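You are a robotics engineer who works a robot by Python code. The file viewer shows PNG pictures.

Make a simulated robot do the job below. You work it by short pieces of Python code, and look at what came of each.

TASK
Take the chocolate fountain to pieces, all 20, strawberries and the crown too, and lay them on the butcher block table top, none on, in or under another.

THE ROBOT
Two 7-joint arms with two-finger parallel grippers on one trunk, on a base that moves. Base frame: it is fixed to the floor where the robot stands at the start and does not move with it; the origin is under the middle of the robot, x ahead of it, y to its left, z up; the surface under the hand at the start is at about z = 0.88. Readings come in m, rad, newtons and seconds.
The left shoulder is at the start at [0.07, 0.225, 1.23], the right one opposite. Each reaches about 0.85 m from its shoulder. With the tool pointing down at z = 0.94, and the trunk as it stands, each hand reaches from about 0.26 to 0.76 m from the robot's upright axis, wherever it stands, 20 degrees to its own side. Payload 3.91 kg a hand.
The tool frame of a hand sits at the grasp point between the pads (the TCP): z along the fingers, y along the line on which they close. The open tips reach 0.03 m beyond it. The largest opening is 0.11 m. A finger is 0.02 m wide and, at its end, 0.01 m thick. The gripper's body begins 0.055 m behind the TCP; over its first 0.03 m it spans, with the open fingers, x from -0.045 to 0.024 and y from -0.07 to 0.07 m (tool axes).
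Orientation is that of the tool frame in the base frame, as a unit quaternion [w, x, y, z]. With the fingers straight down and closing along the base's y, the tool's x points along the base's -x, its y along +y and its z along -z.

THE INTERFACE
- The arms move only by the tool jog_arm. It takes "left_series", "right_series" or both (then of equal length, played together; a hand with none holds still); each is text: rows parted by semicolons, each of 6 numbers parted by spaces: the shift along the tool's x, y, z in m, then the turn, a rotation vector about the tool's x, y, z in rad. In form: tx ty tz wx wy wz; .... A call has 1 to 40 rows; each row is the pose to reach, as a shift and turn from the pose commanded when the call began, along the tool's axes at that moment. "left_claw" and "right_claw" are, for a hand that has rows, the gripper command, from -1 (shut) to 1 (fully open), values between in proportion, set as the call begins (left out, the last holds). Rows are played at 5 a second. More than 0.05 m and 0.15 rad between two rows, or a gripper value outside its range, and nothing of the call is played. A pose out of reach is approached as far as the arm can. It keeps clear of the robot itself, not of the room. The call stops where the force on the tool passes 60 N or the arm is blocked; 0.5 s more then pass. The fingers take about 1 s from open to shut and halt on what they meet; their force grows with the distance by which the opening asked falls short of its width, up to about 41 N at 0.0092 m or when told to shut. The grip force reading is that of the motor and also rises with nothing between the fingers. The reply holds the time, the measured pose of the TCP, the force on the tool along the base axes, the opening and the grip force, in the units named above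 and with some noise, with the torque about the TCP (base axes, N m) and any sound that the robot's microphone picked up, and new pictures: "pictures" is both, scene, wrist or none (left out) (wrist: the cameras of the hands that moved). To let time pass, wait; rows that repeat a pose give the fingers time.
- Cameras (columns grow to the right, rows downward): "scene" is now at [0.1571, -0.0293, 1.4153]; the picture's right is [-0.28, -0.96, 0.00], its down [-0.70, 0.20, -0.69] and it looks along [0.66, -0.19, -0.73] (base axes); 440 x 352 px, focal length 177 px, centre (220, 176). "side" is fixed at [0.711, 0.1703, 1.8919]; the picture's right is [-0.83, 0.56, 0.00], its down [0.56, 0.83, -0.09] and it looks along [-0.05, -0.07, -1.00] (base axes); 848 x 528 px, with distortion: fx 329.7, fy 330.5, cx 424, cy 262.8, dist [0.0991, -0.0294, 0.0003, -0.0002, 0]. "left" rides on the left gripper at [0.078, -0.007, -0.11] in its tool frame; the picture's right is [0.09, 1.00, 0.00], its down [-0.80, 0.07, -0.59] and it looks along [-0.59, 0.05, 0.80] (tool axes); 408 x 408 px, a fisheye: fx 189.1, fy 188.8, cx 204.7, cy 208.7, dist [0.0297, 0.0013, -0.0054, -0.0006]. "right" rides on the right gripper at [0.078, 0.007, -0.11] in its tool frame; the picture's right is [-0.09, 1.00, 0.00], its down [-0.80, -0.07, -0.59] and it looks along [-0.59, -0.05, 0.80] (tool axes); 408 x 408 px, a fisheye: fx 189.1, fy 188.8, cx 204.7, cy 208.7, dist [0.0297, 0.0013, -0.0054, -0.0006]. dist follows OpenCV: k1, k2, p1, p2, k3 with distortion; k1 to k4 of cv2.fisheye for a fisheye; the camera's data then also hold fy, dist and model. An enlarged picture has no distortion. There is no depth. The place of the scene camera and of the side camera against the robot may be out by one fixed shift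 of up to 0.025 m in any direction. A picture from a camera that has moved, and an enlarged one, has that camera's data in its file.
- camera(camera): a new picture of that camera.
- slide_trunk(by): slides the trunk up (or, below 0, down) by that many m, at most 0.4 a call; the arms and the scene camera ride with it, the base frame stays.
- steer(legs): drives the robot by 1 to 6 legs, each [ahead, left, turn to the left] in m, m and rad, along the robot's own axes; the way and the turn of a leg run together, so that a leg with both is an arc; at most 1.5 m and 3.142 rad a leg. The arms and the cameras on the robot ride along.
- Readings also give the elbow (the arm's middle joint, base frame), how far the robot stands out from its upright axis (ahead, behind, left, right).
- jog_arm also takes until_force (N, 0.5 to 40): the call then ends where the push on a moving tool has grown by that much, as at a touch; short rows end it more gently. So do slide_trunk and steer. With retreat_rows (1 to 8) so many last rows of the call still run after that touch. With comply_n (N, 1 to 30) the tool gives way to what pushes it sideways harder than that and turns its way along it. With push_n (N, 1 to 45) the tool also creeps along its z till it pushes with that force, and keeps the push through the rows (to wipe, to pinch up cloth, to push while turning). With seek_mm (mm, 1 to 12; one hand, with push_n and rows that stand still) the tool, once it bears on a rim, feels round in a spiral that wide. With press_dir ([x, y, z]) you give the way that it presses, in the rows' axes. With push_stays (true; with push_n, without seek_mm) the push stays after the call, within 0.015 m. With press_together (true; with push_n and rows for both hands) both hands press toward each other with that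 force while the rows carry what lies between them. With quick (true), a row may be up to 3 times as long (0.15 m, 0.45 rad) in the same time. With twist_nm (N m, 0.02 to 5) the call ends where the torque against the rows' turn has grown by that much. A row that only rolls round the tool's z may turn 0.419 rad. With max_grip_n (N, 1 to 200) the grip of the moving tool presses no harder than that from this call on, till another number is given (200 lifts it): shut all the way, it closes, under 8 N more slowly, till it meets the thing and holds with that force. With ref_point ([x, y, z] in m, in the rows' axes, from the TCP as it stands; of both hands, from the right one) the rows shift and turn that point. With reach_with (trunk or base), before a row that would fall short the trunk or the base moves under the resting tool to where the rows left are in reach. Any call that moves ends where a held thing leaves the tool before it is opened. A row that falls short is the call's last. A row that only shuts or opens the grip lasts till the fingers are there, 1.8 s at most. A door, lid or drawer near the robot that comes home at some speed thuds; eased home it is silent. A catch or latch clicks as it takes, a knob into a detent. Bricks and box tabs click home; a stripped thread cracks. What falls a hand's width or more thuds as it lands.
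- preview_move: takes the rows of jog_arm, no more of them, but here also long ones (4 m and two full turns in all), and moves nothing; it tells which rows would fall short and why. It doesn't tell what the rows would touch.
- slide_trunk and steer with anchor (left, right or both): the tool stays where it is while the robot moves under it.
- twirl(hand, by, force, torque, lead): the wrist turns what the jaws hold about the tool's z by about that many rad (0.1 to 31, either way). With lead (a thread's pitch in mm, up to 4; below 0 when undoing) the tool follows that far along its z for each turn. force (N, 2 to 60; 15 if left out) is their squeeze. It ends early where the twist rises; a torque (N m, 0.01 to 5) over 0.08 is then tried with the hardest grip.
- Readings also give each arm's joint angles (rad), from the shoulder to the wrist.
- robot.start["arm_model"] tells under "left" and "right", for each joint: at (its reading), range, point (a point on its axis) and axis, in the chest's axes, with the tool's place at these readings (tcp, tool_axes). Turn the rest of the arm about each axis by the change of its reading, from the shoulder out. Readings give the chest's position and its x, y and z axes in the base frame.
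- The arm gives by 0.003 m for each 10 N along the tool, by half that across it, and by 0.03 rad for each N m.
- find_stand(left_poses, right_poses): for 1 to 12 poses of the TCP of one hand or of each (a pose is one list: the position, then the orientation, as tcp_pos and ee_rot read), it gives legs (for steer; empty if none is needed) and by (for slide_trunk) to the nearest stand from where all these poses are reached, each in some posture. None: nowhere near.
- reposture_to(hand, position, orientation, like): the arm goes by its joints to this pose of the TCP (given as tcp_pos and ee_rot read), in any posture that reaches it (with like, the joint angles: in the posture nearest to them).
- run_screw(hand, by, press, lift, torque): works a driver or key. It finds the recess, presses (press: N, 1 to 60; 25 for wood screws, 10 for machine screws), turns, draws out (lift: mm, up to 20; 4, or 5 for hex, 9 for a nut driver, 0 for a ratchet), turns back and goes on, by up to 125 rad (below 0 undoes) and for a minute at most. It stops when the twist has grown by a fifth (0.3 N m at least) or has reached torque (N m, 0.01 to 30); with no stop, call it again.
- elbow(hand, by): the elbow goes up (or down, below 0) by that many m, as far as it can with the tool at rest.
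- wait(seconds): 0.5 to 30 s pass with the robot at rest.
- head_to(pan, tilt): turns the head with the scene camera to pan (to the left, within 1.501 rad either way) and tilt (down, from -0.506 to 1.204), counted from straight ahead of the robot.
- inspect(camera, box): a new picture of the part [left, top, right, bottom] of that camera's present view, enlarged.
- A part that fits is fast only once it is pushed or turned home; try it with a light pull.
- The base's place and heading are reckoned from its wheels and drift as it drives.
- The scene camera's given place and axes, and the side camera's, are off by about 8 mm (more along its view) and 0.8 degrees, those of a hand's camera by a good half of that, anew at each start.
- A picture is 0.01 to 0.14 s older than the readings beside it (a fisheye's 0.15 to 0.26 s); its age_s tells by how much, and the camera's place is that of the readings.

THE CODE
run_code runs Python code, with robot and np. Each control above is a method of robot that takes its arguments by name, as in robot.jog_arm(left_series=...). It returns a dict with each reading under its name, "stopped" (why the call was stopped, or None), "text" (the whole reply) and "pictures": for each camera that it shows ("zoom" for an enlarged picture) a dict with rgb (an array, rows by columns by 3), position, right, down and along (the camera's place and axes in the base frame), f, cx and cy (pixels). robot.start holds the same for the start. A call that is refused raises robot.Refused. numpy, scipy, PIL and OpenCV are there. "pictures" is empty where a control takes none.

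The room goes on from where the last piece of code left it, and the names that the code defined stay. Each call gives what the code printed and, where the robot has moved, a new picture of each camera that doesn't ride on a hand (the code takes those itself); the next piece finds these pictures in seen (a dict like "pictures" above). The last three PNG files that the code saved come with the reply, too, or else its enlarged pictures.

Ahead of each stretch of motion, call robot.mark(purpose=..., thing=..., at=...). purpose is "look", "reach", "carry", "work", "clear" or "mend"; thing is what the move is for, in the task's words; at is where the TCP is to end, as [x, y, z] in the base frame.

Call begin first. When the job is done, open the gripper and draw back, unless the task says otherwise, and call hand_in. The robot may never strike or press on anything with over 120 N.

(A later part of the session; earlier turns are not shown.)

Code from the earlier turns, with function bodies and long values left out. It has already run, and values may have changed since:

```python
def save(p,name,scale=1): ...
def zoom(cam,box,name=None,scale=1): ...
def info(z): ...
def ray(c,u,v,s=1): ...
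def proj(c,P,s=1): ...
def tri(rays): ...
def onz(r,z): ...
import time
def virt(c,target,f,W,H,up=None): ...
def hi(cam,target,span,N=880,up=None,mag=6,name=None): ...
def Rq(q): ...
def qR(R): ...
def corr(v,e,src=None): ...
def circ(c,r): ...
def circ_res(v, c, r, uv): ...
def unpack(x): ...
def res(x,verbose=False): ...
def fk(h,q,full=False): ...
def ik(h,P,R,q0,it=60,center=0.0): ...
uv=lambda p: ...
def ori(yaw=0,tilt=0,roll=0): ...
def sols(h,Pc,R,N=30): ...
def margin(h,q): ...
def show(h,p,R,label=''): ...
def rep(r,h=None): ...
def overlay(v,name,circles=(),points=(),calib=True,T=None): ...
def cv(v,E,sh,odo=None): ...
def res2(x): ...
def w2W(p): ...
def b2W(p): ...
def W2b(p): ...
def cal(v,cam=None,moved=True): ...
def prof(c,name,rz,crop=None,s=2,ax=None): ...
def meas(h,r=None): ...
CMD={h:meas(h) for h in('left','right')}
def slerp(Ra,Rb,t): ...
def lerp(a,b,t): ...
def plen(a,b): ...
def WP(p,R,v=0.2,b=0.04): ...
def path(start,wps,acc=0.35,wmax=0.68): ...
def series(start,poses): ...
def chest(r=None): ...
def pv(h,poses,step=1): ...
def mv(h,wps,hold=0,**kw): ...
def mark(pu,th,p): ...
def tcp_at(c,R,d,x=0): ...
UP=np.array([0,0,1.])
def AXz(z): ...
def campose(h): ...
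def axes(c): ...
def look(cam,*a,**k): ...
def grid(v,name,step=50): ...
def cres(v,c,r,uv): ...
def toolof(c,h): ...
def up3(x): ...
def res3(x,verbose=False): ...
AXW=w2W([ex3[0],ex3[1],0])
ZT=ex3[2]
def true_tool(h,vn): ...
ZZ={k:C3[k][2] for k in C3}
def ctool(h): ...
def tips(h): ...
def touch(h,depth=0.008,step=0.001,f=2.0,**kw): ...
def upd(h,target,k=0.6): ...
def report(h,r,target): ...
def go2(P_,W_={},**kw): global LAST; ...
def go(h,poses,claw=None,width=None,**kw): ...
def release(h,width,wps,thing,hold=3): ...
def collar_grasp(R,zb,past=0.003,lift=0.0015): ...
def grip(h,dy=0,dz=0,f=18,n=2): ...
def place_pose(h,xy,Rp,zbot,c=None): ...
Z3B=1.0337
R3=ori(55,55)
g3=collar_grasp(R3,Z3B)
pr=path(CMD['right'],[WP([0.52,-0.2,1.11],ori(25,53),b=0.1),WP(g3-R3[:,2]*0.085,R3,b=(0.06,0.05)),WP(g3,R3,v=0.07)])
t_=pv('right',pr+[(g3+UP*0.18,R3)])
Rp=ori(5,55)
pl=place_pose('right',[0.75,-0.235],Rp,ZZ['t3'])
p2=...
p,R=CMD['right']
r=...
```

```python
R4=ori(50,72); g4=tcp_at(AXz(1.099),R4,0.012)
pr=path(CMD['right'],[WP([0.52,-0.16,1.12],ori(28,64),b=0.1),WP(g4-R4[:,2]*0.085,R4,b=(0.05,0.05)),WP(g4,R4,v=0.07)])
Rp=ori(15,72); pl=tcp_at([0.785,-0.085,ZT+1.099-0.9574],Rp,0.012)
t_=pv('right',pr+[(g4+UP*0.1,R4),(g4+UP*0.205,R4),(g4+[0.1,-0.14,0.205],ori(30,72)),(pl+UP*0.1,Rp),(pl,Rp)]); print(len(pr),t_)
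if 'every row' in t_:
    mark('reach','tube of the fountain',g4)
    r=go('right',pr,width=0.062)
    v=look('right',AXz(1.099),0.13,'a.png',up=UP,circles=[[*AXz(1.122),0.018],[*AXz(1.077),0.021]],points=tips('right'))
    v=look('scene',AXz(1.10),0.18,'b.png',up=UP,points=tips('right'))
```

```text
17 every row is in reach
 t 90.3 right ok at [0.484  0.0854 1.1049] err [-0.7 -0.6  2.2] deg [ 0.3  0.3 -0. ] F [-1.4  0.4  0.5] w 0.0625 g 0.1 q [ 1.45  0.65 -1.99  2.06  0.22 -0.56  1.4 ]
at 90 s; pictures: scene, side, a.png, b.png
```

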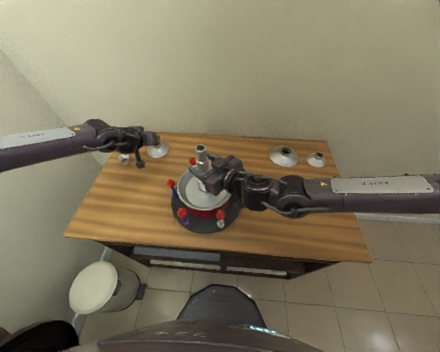

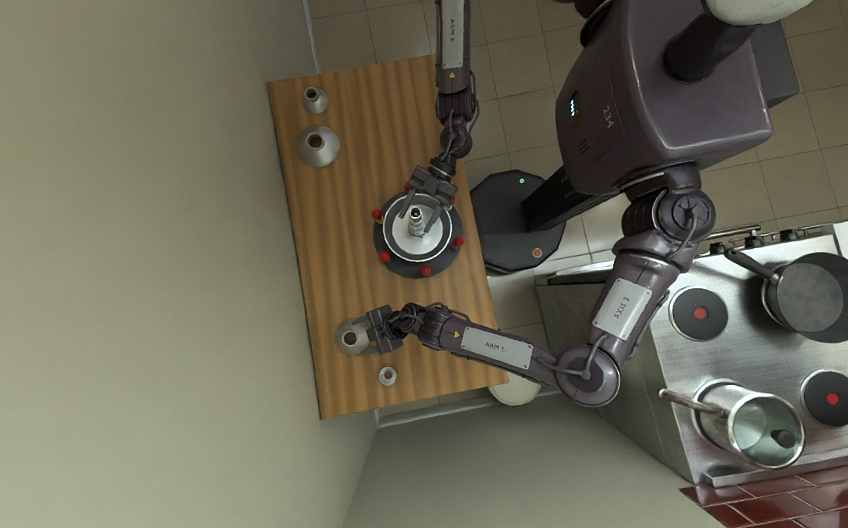

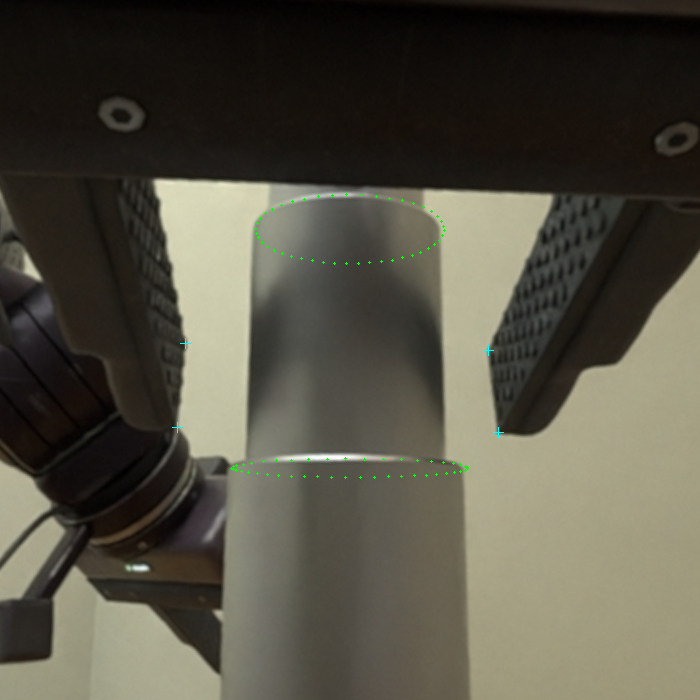

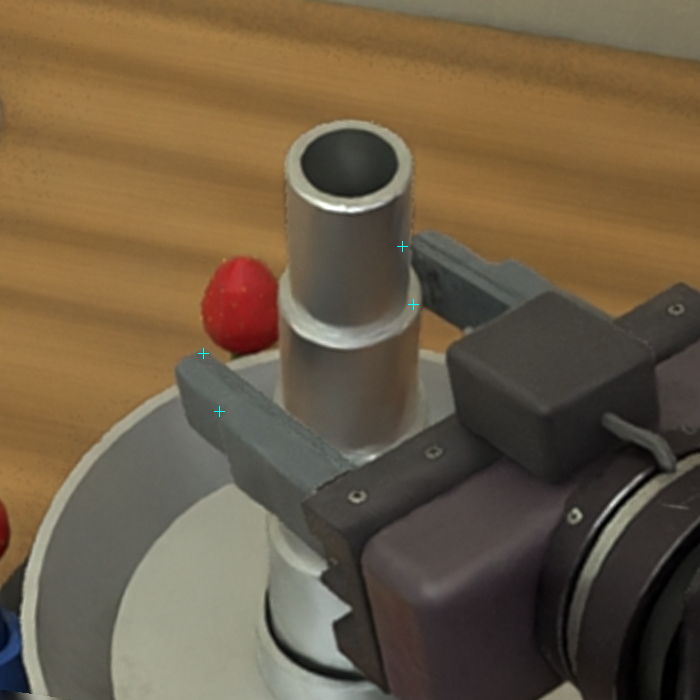

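```python
r=grip('right',dy=-0.001,f=25)
p0,R=CMD['right']; pl=place_pose('right',[0.785,-0.085],Rp,0.9574)
mark('carry','tube of the fountain',pl)
if 0.032<r['right_width']<0.039:
    r=mv('right',[WP(p0+UP*0.10,R,v=0.06)])
    v=look('right',AXz(1.03),0.2,'a.png',up=UP,circles=[[*AXz(0.984),0.029]])
    v=look('scene',AXz(1.0),0.14,'b.png',N=900,up=UP,circles=[[*AXz(0.984),0.029]])
```

```text
t 93.0 right ok at [0.4868 0.086  1.1045] err [1.7 1.  0.5] deg [ 0.1 -0.1  0.1] F [-0.4 -0.5  0.5] w 0.0351 g 24.1 q [ 1.45  0.65 -1.98  2.05  0.21 -0.55  1.4 ]
     left_mean force : [-0.18, 0.0, 0.15]
     right_mean force : [-0.08, 0.38, 0.11]
 t 95.1 right ok at [0.4856 0.0866 1.2037] err [-0.4  1.  -0.6] deg [-0.1  0.  -0. ] F [-0.5 -0.3 -1.9] w 0.0351 g 24.5 q [ 1.64  0.7  -1.79  2.17 -0.16 -0.57  1.7 ]
at 95 s; pictures: scene, side, a.png, b.png
```

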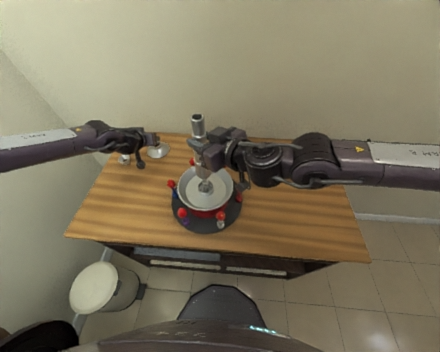

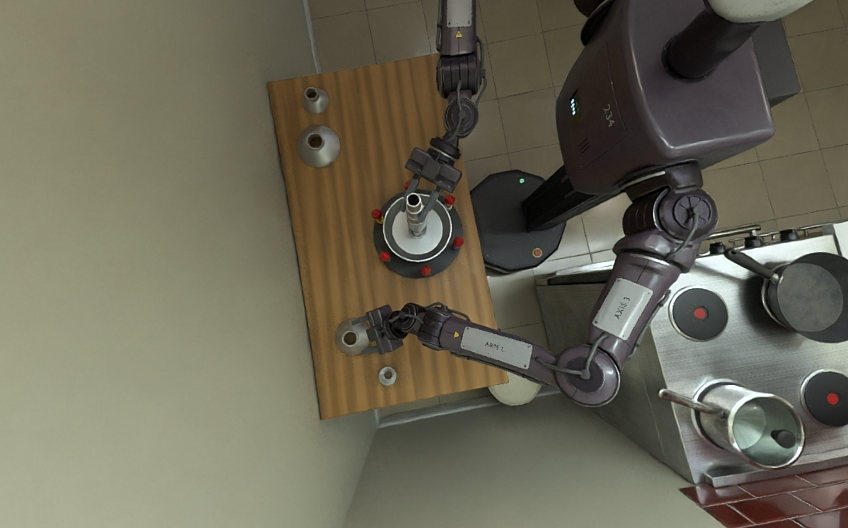

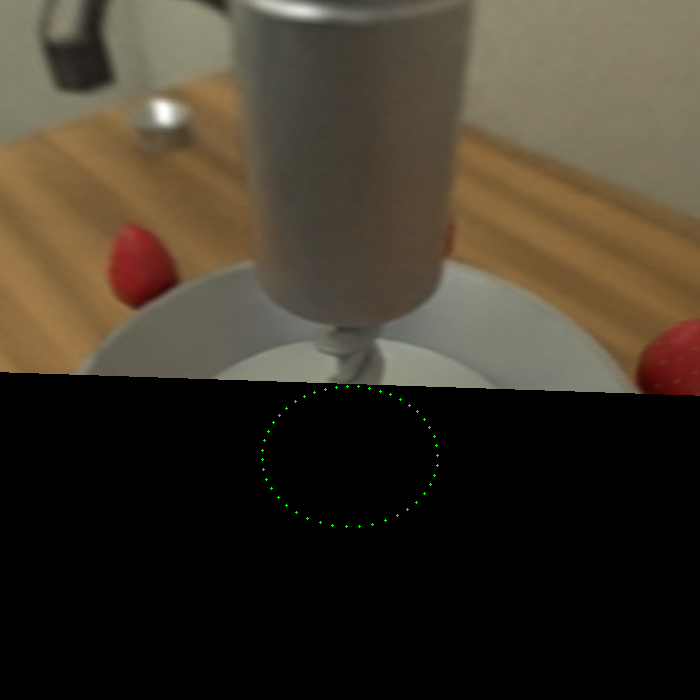

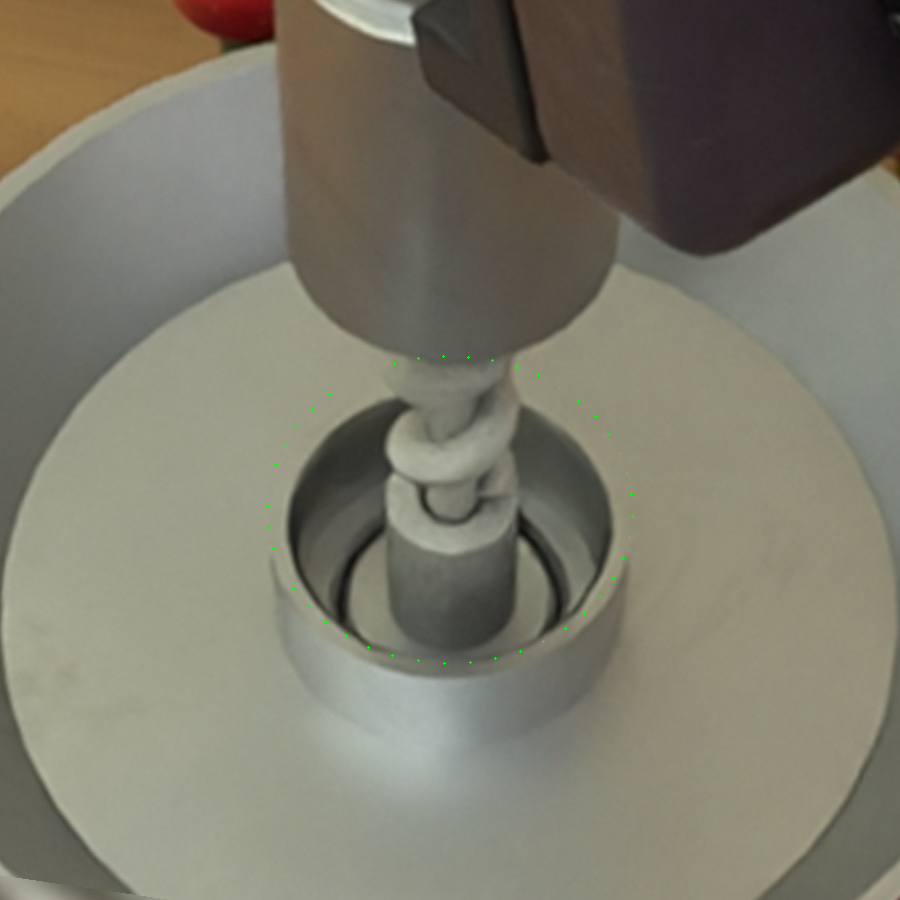

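```python
def zfront(v,uv,r_,ax=None):
    ax=AXW if ax is None else ax
    o,d=ray(v,*uv); a=d[:2]@d[:2]; b=2*(o[:2]-ax[:2])@d[:2]; c=(o[:2]-ax[:2])@(o[:2]-ax[:2])-r_*r_
    t=(-b-np.sqrt(max(b*b-4*a*c,0)))/(2*a); return o[2]+t*d[2]
zb=zfront(v,(450,359),0.024); print('tube bottom',zb,'socket top',zfront(v,(450,677),0.029),'sleeve top',zfront(v,(452,552),0.0102),'sleeve bottom',zfront(v,(452,650),0.0102))
p2=path(CMD['right'],[WP(p0+UP*0.225,R,v=0.09,b=(0.02,0.04)),WP(p0+[0.13,-0.11,0.225],ori(32,72),b=0.08),WP(pl+UP*0.08,Rp,b=(0.1,0.05)),WP(pl+UP*0.006,Rp,v=0.08)])
t_=pv('right',p2); print(pl,len(p2),t_)
if 'every row' in t_ and abs(zb-1.057)<0.006:
    r=go('right',p2)
    r=touch('right',0.012,0.0012,f=3.0)
    print('expected',pl[2])
    v=look('right',[0.785,-0.085,0.92],0.16,'a.png',up=UP,circles=[[0.785,-0.085,ZT,0.024]])
    v=look('scene',AXz(1.06),0.2,'b.png',N=1000,up=UP)
```

```text
tube bottom 1.0587179156184523 socket top 0.9796161719410129 sleeve top 0.9862868168512293 sleeve bottom 0.9563204910625457
[ 0.7757 -0.0891  1.0262] 23 every row is in reach
 t 100.3 right ok at [ 0.7764 -0.0894  1.0314] err [ 0.7 -0.3 -0.8] deg [ 0.  -0.1  0.1] F [-0.8  0.5 -1. ] w 0.0351 g 24.4 q [ 1.34  0.42 -1.94  1.09  0.16 -0.42  1.74]
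 t 102.4 right STOP stopped in row 8 (right hand): the force on the tool changed by as much as was asked; the comma at [ 0.775  -0.0902  1.0262] err [-1.1 -0.9  6.5] deg [ 0.  -0.   0.1] F [-0.  -0.7  0.2] w 0.0351 g 24.3 q [ 1.33  0.42 -1.94  1.07  0.17 -0.41  1.73]
expected 1.0262460884147584
at 102 s; pictures: scene, side, a.png, b.png
```

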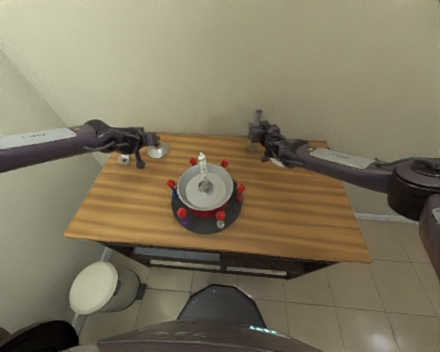

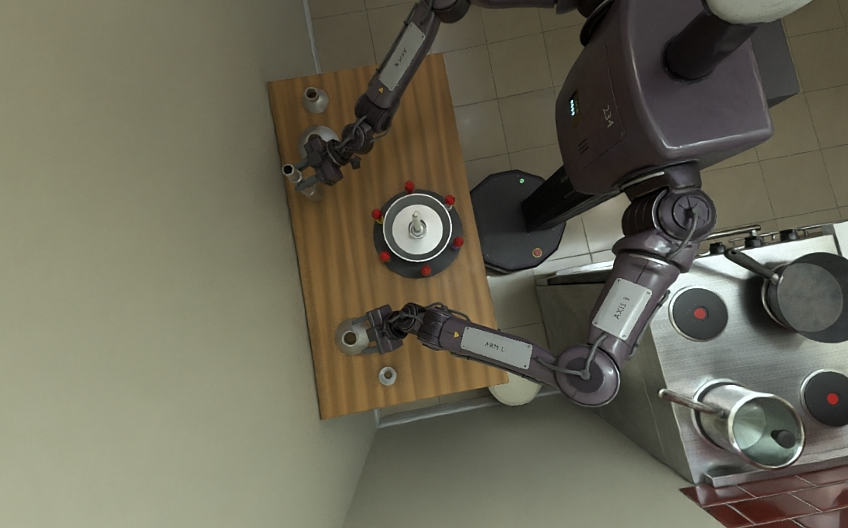

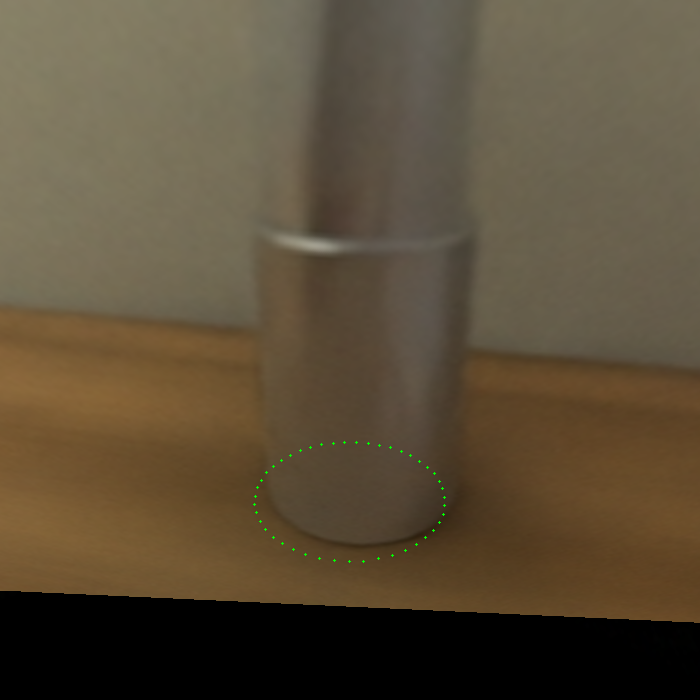

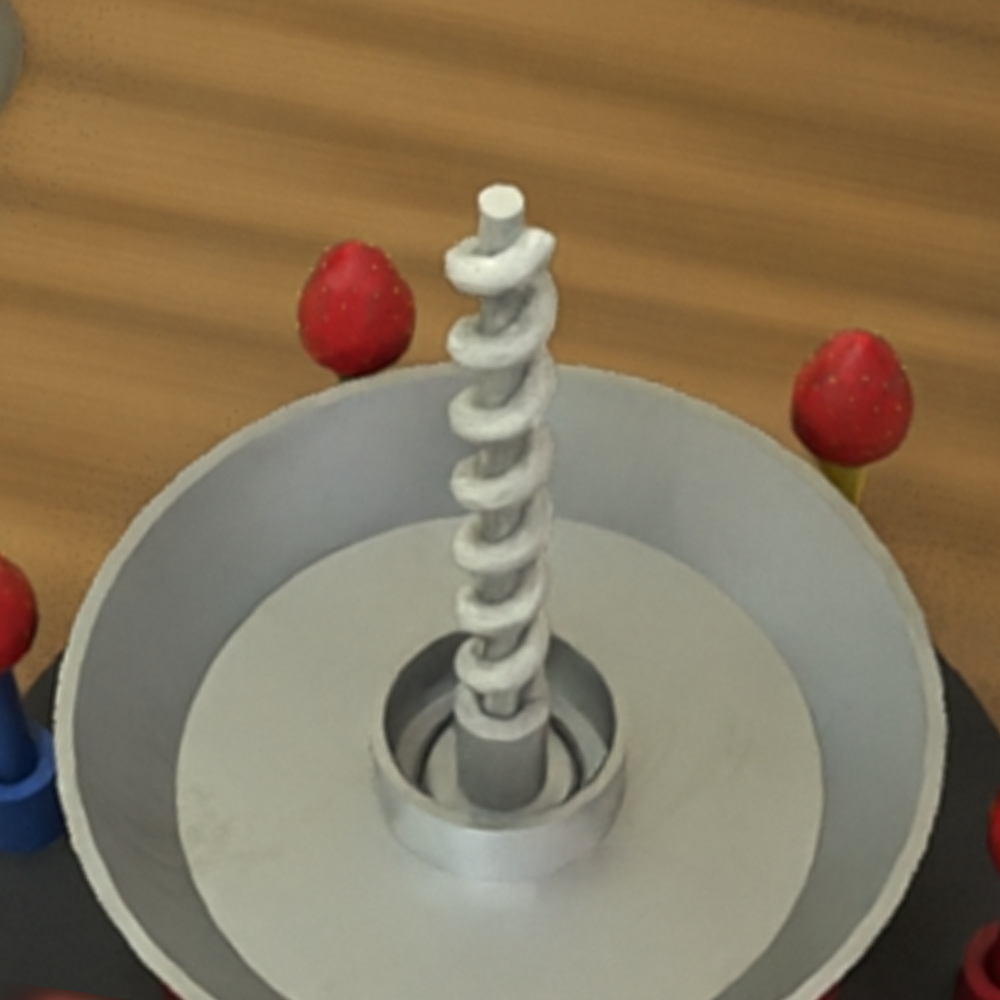

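```python
p,R=CMD['right']
r=release('right',0.075,[WP(p-R[:,2]*0.10+UP*0.01,R,v=0.12)],'tube of the fountain',hold=4)
def rod_grasp(c,R,past):
    fw=R[:,2].copy(); fw[2]=0; fw/=np.linalg.norm(fw)
    d=(0.03*(R[:,2]@fw)+0.0095*abs(R[:,0]@fw)-past)/(R[:,2]@fw)
    return tcp_at(c,R,d),d
R5=ori(-42,70); g5,d5=rod_grasp(AXz(1.09),R5,0.0105)
pr=path(CMD['left'],[WP([0.47,0.29,1.11],ori(-20,62),b=0.1),WP(g5-R5[:,2]*0.07,R5,b=(0.05,0.04)),WP(g5,R5,v=0.07)])
Rp=ori(-90,-20); pl=tcp_at([0.585,0.345,ZT+0.0102],Rp,d5)
p2=path((g5,R5),[WP(g5+UP*0.075,R5,v=0.07,b=(0.015,0.03)),WP([0.54,0.24,1.17],ori(-58,42),b=0.1),WP(pl+UP*0.08,Rp,b=(0.1,0.05)),WP(pl+UP*0.005,Rp,v=0.08)])
t_=pv('left',pr+p2); print(len(pr),len(p2),d5,t_)
if 'every row' in t_:
    mark('reach','auger',g5)
    r=go('left',pr,width=0.05)
    v=look('left',AXz(1.09),0.11,'a.png',up=UP,circles=[[*AXz(1.09),0.0098]],points=tips('left'))
    v=look('scene',AXz(1.09),0.14,'b.png',up=UP,circles=[[*AXz(1.142),0.004]],points=tips('left'))
    v=look('right',AXz(1.09),0.14,'c.png',up=UP,circles=[[*AXz(1.142),0.004]],points=tips('left'))
```

```text
t 105.5 right ok at [ 0.6849 -0.1144  1.0676] err [1.8 0.6 0.6] deg [-0.   0.1 -0. ] F [-0.   0.6 -0.1] w 0.0749 g 0.1 q [ 1.41  0.74 -1.96  1.62  0.21 -0.62  1.62]
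16 23 0.02228385061453184 every row is in reach
 t 109.8 left ok at [0.4774 0.1093 1.0963] err [ 0.9  0.5 -1.3] deg [-0.  -0.1 -0.1] F [-0.3 -0.3 -0.2] w 0.0503 g 0.1 q [ 1.48  1.27 -2.09  2.26  0.21 -0.28  1.24]
no zoom 425 is not a number from 0 to 408
at 110 s; pictures: scene, side, a.png, b.png, c.png
```

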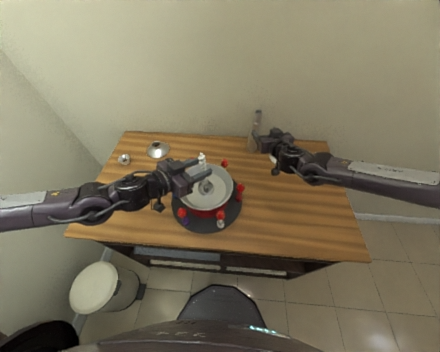

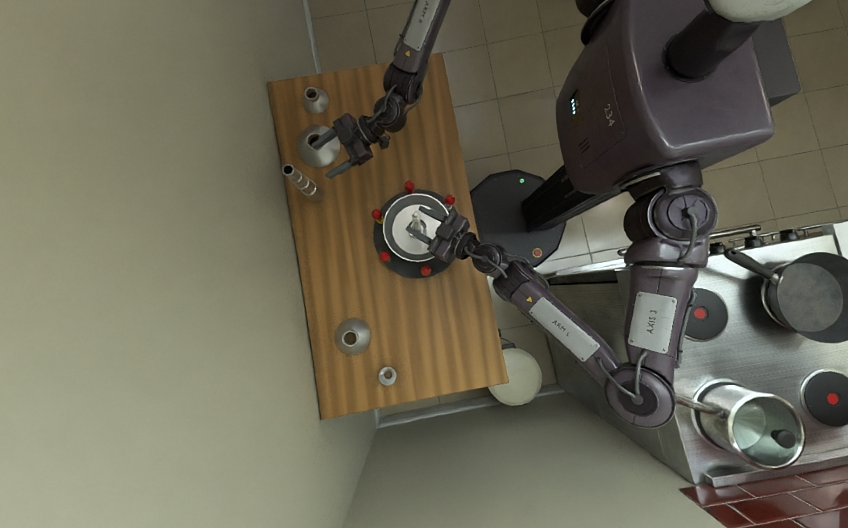

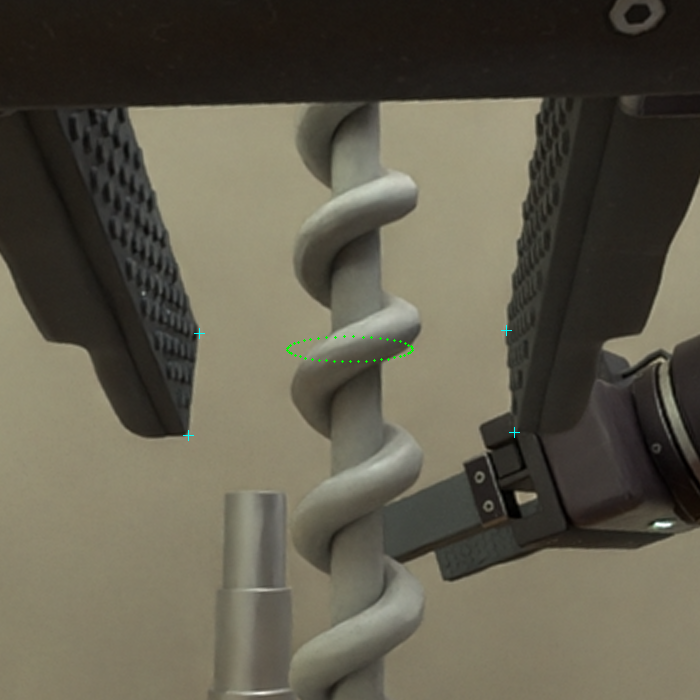

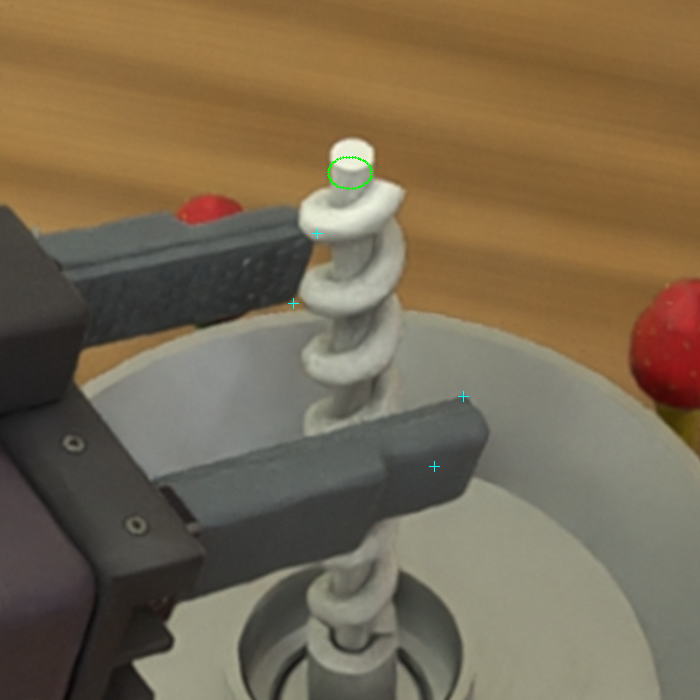

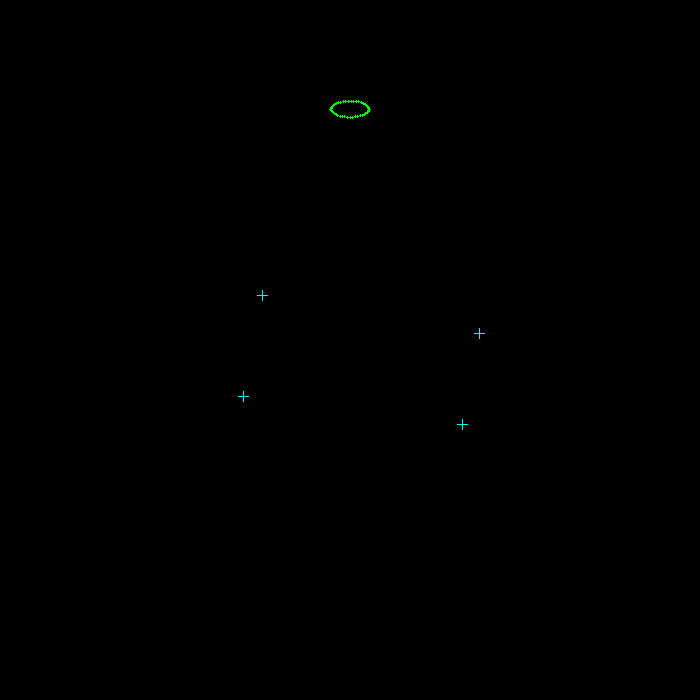

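```python
r=grip('left',dy=-0.0004,dz=0.0045,f=14)
p0,R=CMD['left']; mark('carry','auger',pl)
if 0.008<r['left_width']<0.022:
    r=go('left',[(p0+UP*h_,R) for h_ in (0.002,0.005,0.009,0.014,0.019,0.024,0.029,0.034,0.039,0.044,0.049)],until_force=6)
    v=look('left',AXz(1.12),0.16,'a.png',up=UP,circles=[[*AXz(1.14),0.0098]],points=tips('left'))
    v=look('scene',AXz(1.03),0.14,'b.png',N=900,up=UP,circles=[[*AXz(0.9863),0.0102]])
```

```text
t 111.8 left ok at [0.477  0.1089 1.102 ] err [0.3 0.1 0.7] deg [-0.1  0.3 -0.2] F [-0.4 -1.1  0.1] w 0.0253 g 0.4 q [ 1.48  1.28 -2.08  2.27  0.18 -0.29  1.26]
     left_mean force : [0.03, -0.04, 0.12]
     right_mean force : [-0.17, -0.13, -0.04]
at 112 s; pictures: scene, side
```

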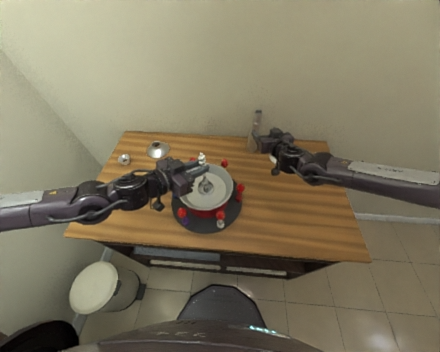

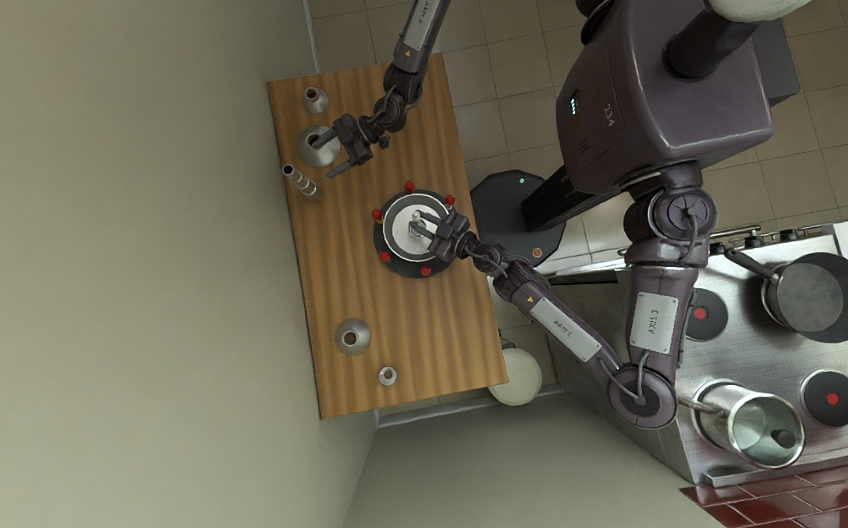

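```python
mark('reach','auger',g5)
r=go('left',[CMD['left']],width=0,max_grip_n=14)
if r['left_finger_force']<5: r=go('left',[CMD['left']]*2)
p0,R=CMD['left']; mark('carry','auger',pl)
if 0.008<r['left_width']<0.022 and r['left_finger_force']>5:
    r=go('left',[(p0+UP*h_,R) for h_ in (0.002,0.005,0.009,0.014,0.019,0.024,0.029,0.034,0.039,0.044,0.049)],until_force=6)
v=look('left',AXz(1.12),0.16,'a.png',up=UP,circles=[[*AXz(1.14),0.0098]],points=tips('left'))
v=look('scene',AXz(1.03),0.14,'b.png',N=900,up=UP,circles=[[*AXz(0.9863),0.0102]])
```

```text
t 112.6 left ok at [0.477  0.1095 1.1017] err [ 0.1  0.6 -0. ] deg [0.  0.1 0.1] F [0.6 0.8 0.5] w 0.0196 g 10.9 q [ 1.48  1.28 -2.08  2.27  0.19 -0.28  1.25]
     left_mean force : [-0.2, 0.12, 0.23]
     right_mean force : [0.0, -0.19, 0.04]
 t 115.1 left ok at [0.4776 0.1089 1.1499] err [ 0.7 -0.  -0.8] deg [0.  0.1 0.1] F [-0.9 -0.8 -0.9] w 0.0196 g 12.4 q [ 1.58  1.35 -1.98  2.35  0.   -0.3   1.38]
at 115 s; pictures: scene, side, a.png, b.png
```

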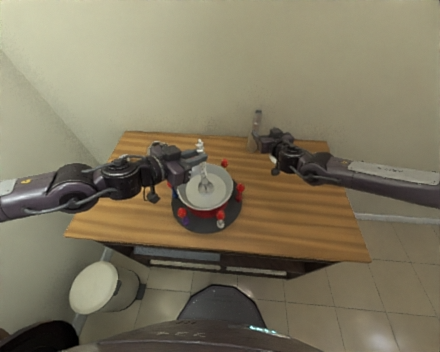

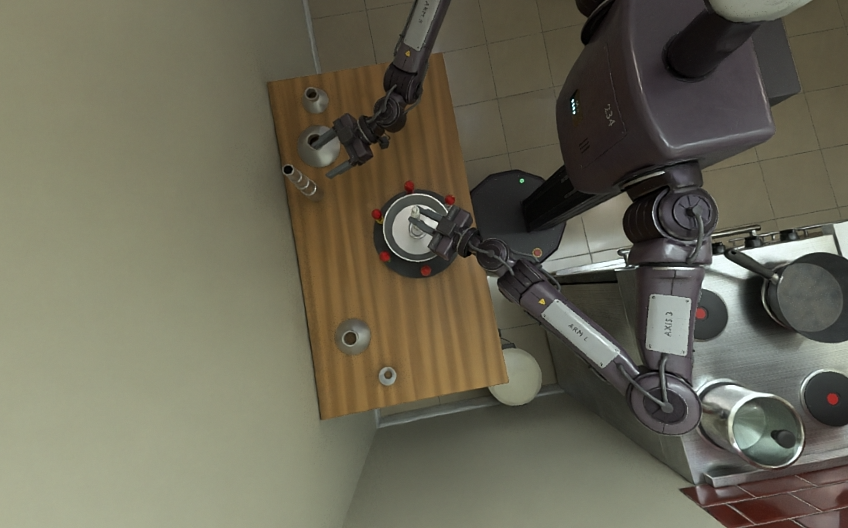

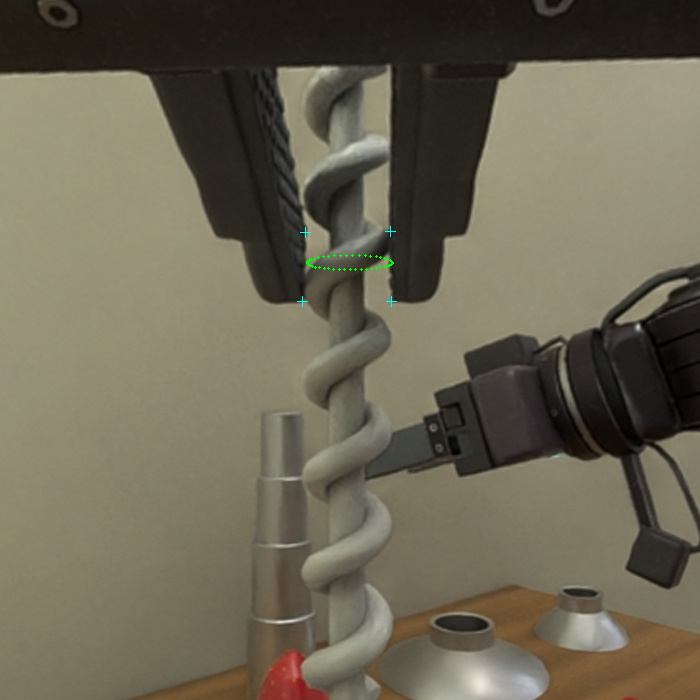

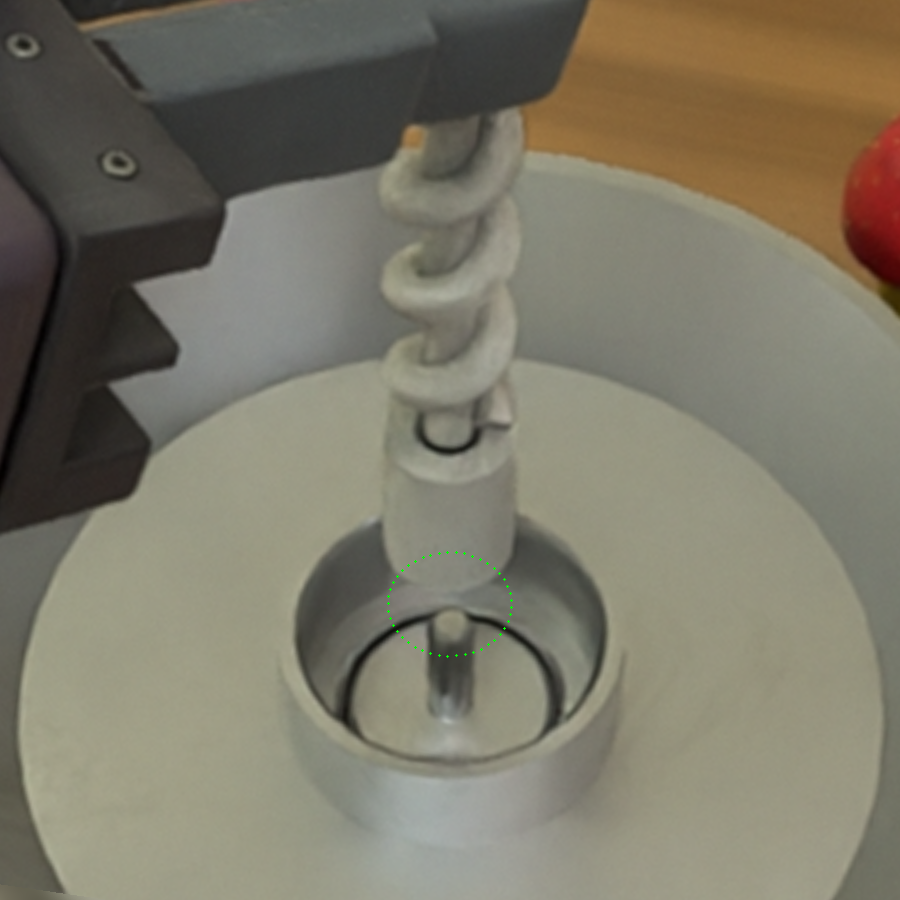

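```python
p0,R=CMD['left']
p2=path(CMD['left'],[WP(p0+[0.005,0.02,0.04],slerp(R,ori(-58,42),0.2),v=0.1,b=0.03),WP([0.54,0.24,1.16],ori(-60,38),b=0.1),WP(pl+UP*0.08,Rp,b=(0.1,0.05)),WP(pl+UP*0.005,Rp,v=0.08)])
ax_t=R.T@UP
for p_,R_ in p2[::2]:
    c=p_+R_[:,2]*d5; print(np.round(c-R_@ax_t*0.14,3),np.round(c+R_@ax_t*0.052,3))
t_=pv('left',p2); print(t_)
if 'every row' in t_:
    r=go('left',p2)
    v=look('left',[0.585,0.38,ZT+0.01],0.2,'a.png',up=[0,-1,0],points=tips('left'))
    v=look('scene',[0.585,0.39,ZT+0.02],0.25,'b.png',N=900,up=UP,points=tips('left'))
```

```text
[0.492 0.1   1.009] [0.494 0.097 1.201]
[0.49  0.14  1.037] [0.506 0.119 1.227]
[0.499 0.223 1.027] [0.536 0.165 1.206]
[0.51  0.3   1.014] [0.558 0.201 1.172]
[0.524 0.361 0.998] [0.57  0.224 1.125]
[0.54  0.41  0.984] [0.575 0.244 1.073]
[0.561 0.452 0.975] [0.58  0.267 1.02 ]
[0.581 0.48  0.951] [0.584 0.288 0.96 ]
[0.585 0.485 0.919] [0.585 0.293 0.919]
[0.585 0.485 0.894] [0.585 0.293 0.894]
every row is in reach
 t 119.7 left ok at [0.5853 0.3363 0.9139] err [ 0.3 -1.1 -1.4] deg [-0.1 -0.2 -0.2] F [-0.3  0.3  0.2] w 0.0195 g 11.2 q [ 1.56  0.4  -2.28  0.98 -1.16  0.09  0.65]
at 120 s; pictures: scene, side, a.png, b.png
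```

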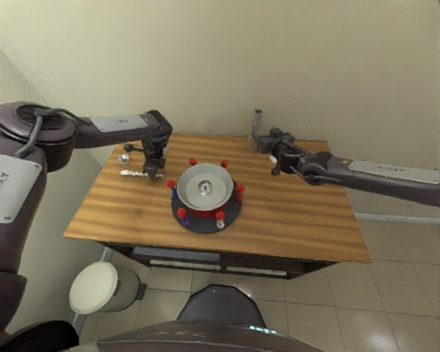

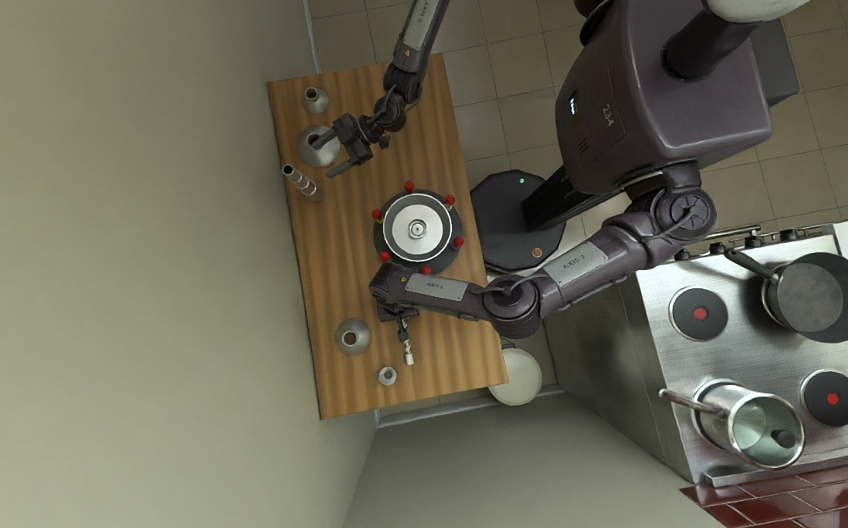

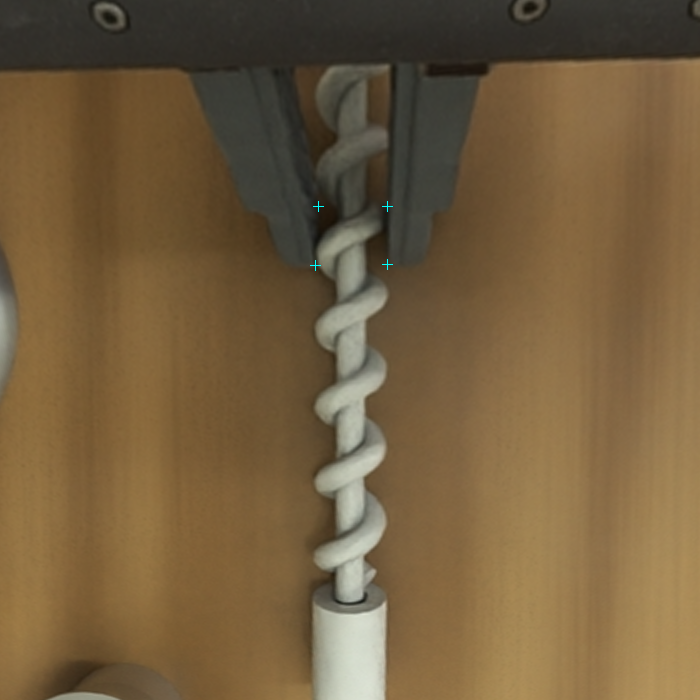

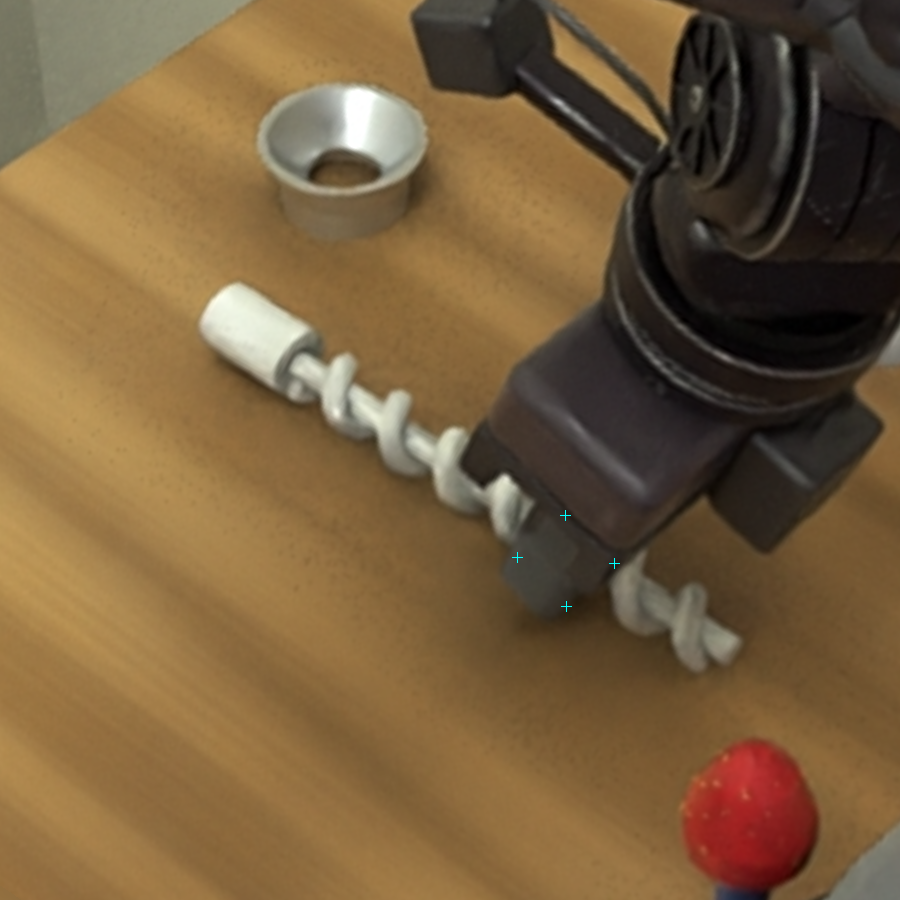

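```python
r=touch('left',0.008,0.001)
print('expected',pl[2])
if r['stopped']:
    p,R=CMD['left']; mark('clear','auger',p+UP*0.1)
    r=go('left',[(p+UP*0.0006,R)]*5,width=0.036)
    v=look('left',[0.585,0.38,ZT+0.01],0.2,'a.png',up=[0,-1,0],points=tips('left'))
    time.sleep(1.0)
    v=look('left',[0.585,0.38,ZT+0.01],0.2,'b.png',up=[0,-1,0],points=tips('left'))
```

```text
t 121.4 left STOP stopped in row 6 (left hand): the force on the tool changed by as much as was asked; the comman at [0.5855 0.3373 0.9116] err [0.3 0.6 5.1] deg [-0.1  0.1 -0.1] F [0.  0.4 0.6] w 0.0195 g 12.1 q [ 1.56  0.4  -2.28  0.98 -1.16  0.09  0.65]
expected 0.9102860583999297
 t 123.0 left ok at [0.5845 0.3373 0.9122] err [-0.9 -0.1  0. ] deg [0. 0. 0.] F [1.1 0.  0.5] w 0.0363 g 0.1 q [ 1.56  0.4  -2.28  0.98 -1.16  0.09  0.65]
     left_mean force : [0.09, -0.14, -0.14]
     right_mean force : [0.08, 0.14, 0.04]
at 123 s; pictures: scene, side, a.png, b.png
```

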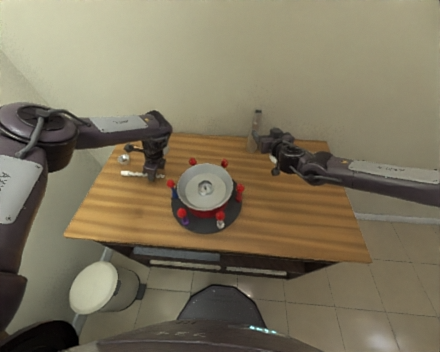

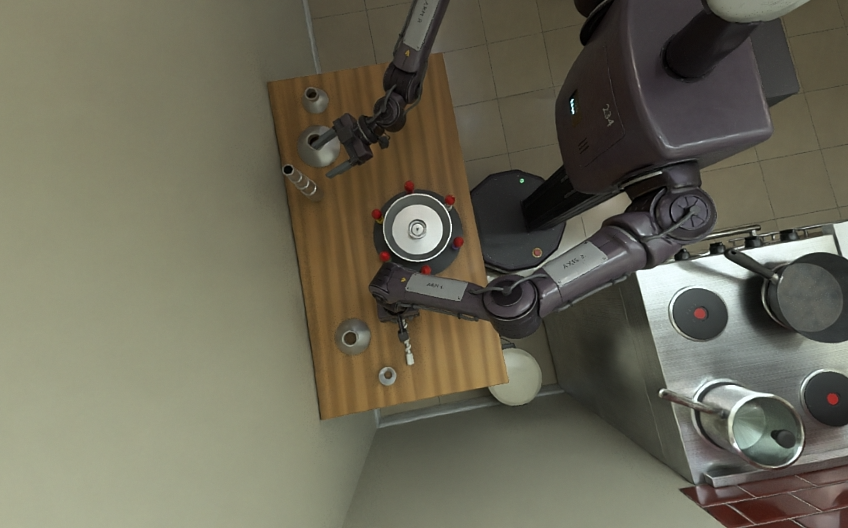

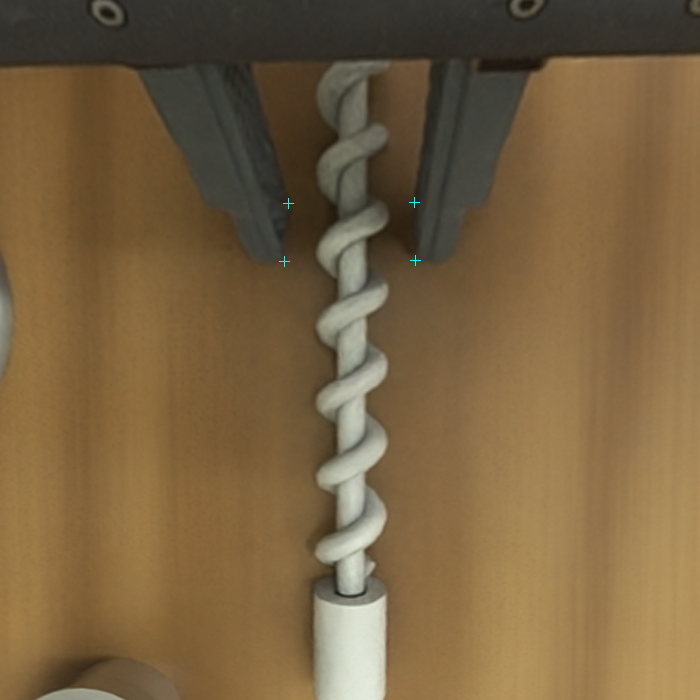

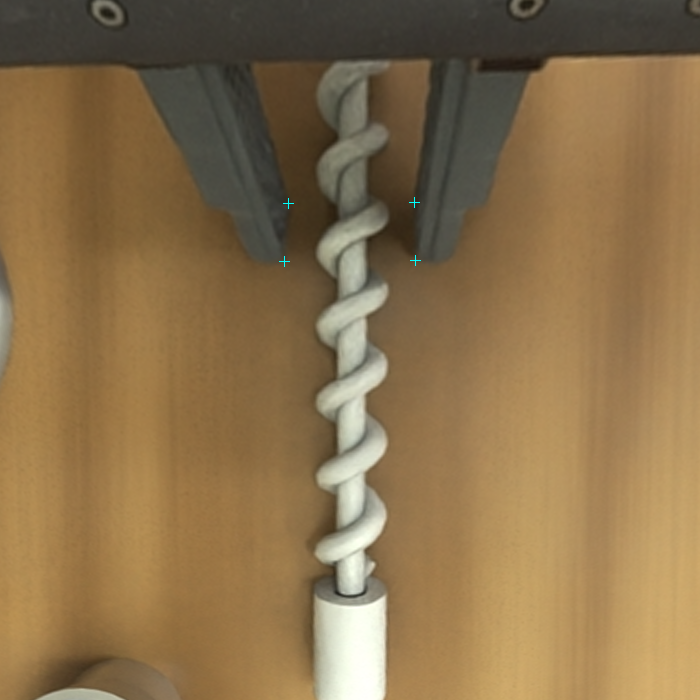

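```python
p,R=CMD['left']
wl=[WP(p+UP*0.06,R,v=0.1,b=(0.03,0.06)),WP([0.49,0.32,1.07],ori(-30,15))]
R6=ori(35,15); g6=collar_grasp(R6,0.9574,past=0.008,lift=0.003)
pr=path(CMD['right'],[WP([0.53,-0.06,1.11],ori(25,40),b=0.1),WP(g6+UP*0.07,R6,b=(0.06,0.05)),WP(g6,R6,v=0.07)])
t1_=pv('left',path(CMD['left'],wl)); t_=pv('right',pr); print(t1_,t_)
if 'every row' in t_ and 'every row' in t1_:
    mark('clear','auger',wl[-1]['p'])
    r=mv('left',wl)
    mark('reach','bowl',g6)
    r=go('right',pr,width=0.082)
    v=look('right',AXz(0.972),0.14,'a.png',up=UP,circles=[[*AXz(0.9796),0.029],[*AXz(0.9574),0.029]],points=tips('right'))
    v=look('left',AXz(0.96),0.32,'b.png',N=900,up=UP,points=tips('right'))
```

```text
every row is in reach every row is in reach
 t 126.3 left ok at [0.4897 0.321  1.0708] err [-0.3  1.   0.8] deg [-0.1  0.1  0.2] F [-0.4  0.6 -0.4] w 0.0363 g 0.1 q [ 1.8   1.23 -1.84  1.87 -1.23  0.02  1.7 ]
 t 129.7 right ok at [0.4983 0.0996 0.9905] err [-1.4 -0.6 -1.3] deg [ 0.  -0.1 -0.2] F [-0.3 -0.  -0.9] w 0.0819 g 0.1 q [ 1.52  0.03 -1.78  1.36 -1.16 -0.19  2.28]
at 130 s; pictures: scene, side, a.png, b.png
```

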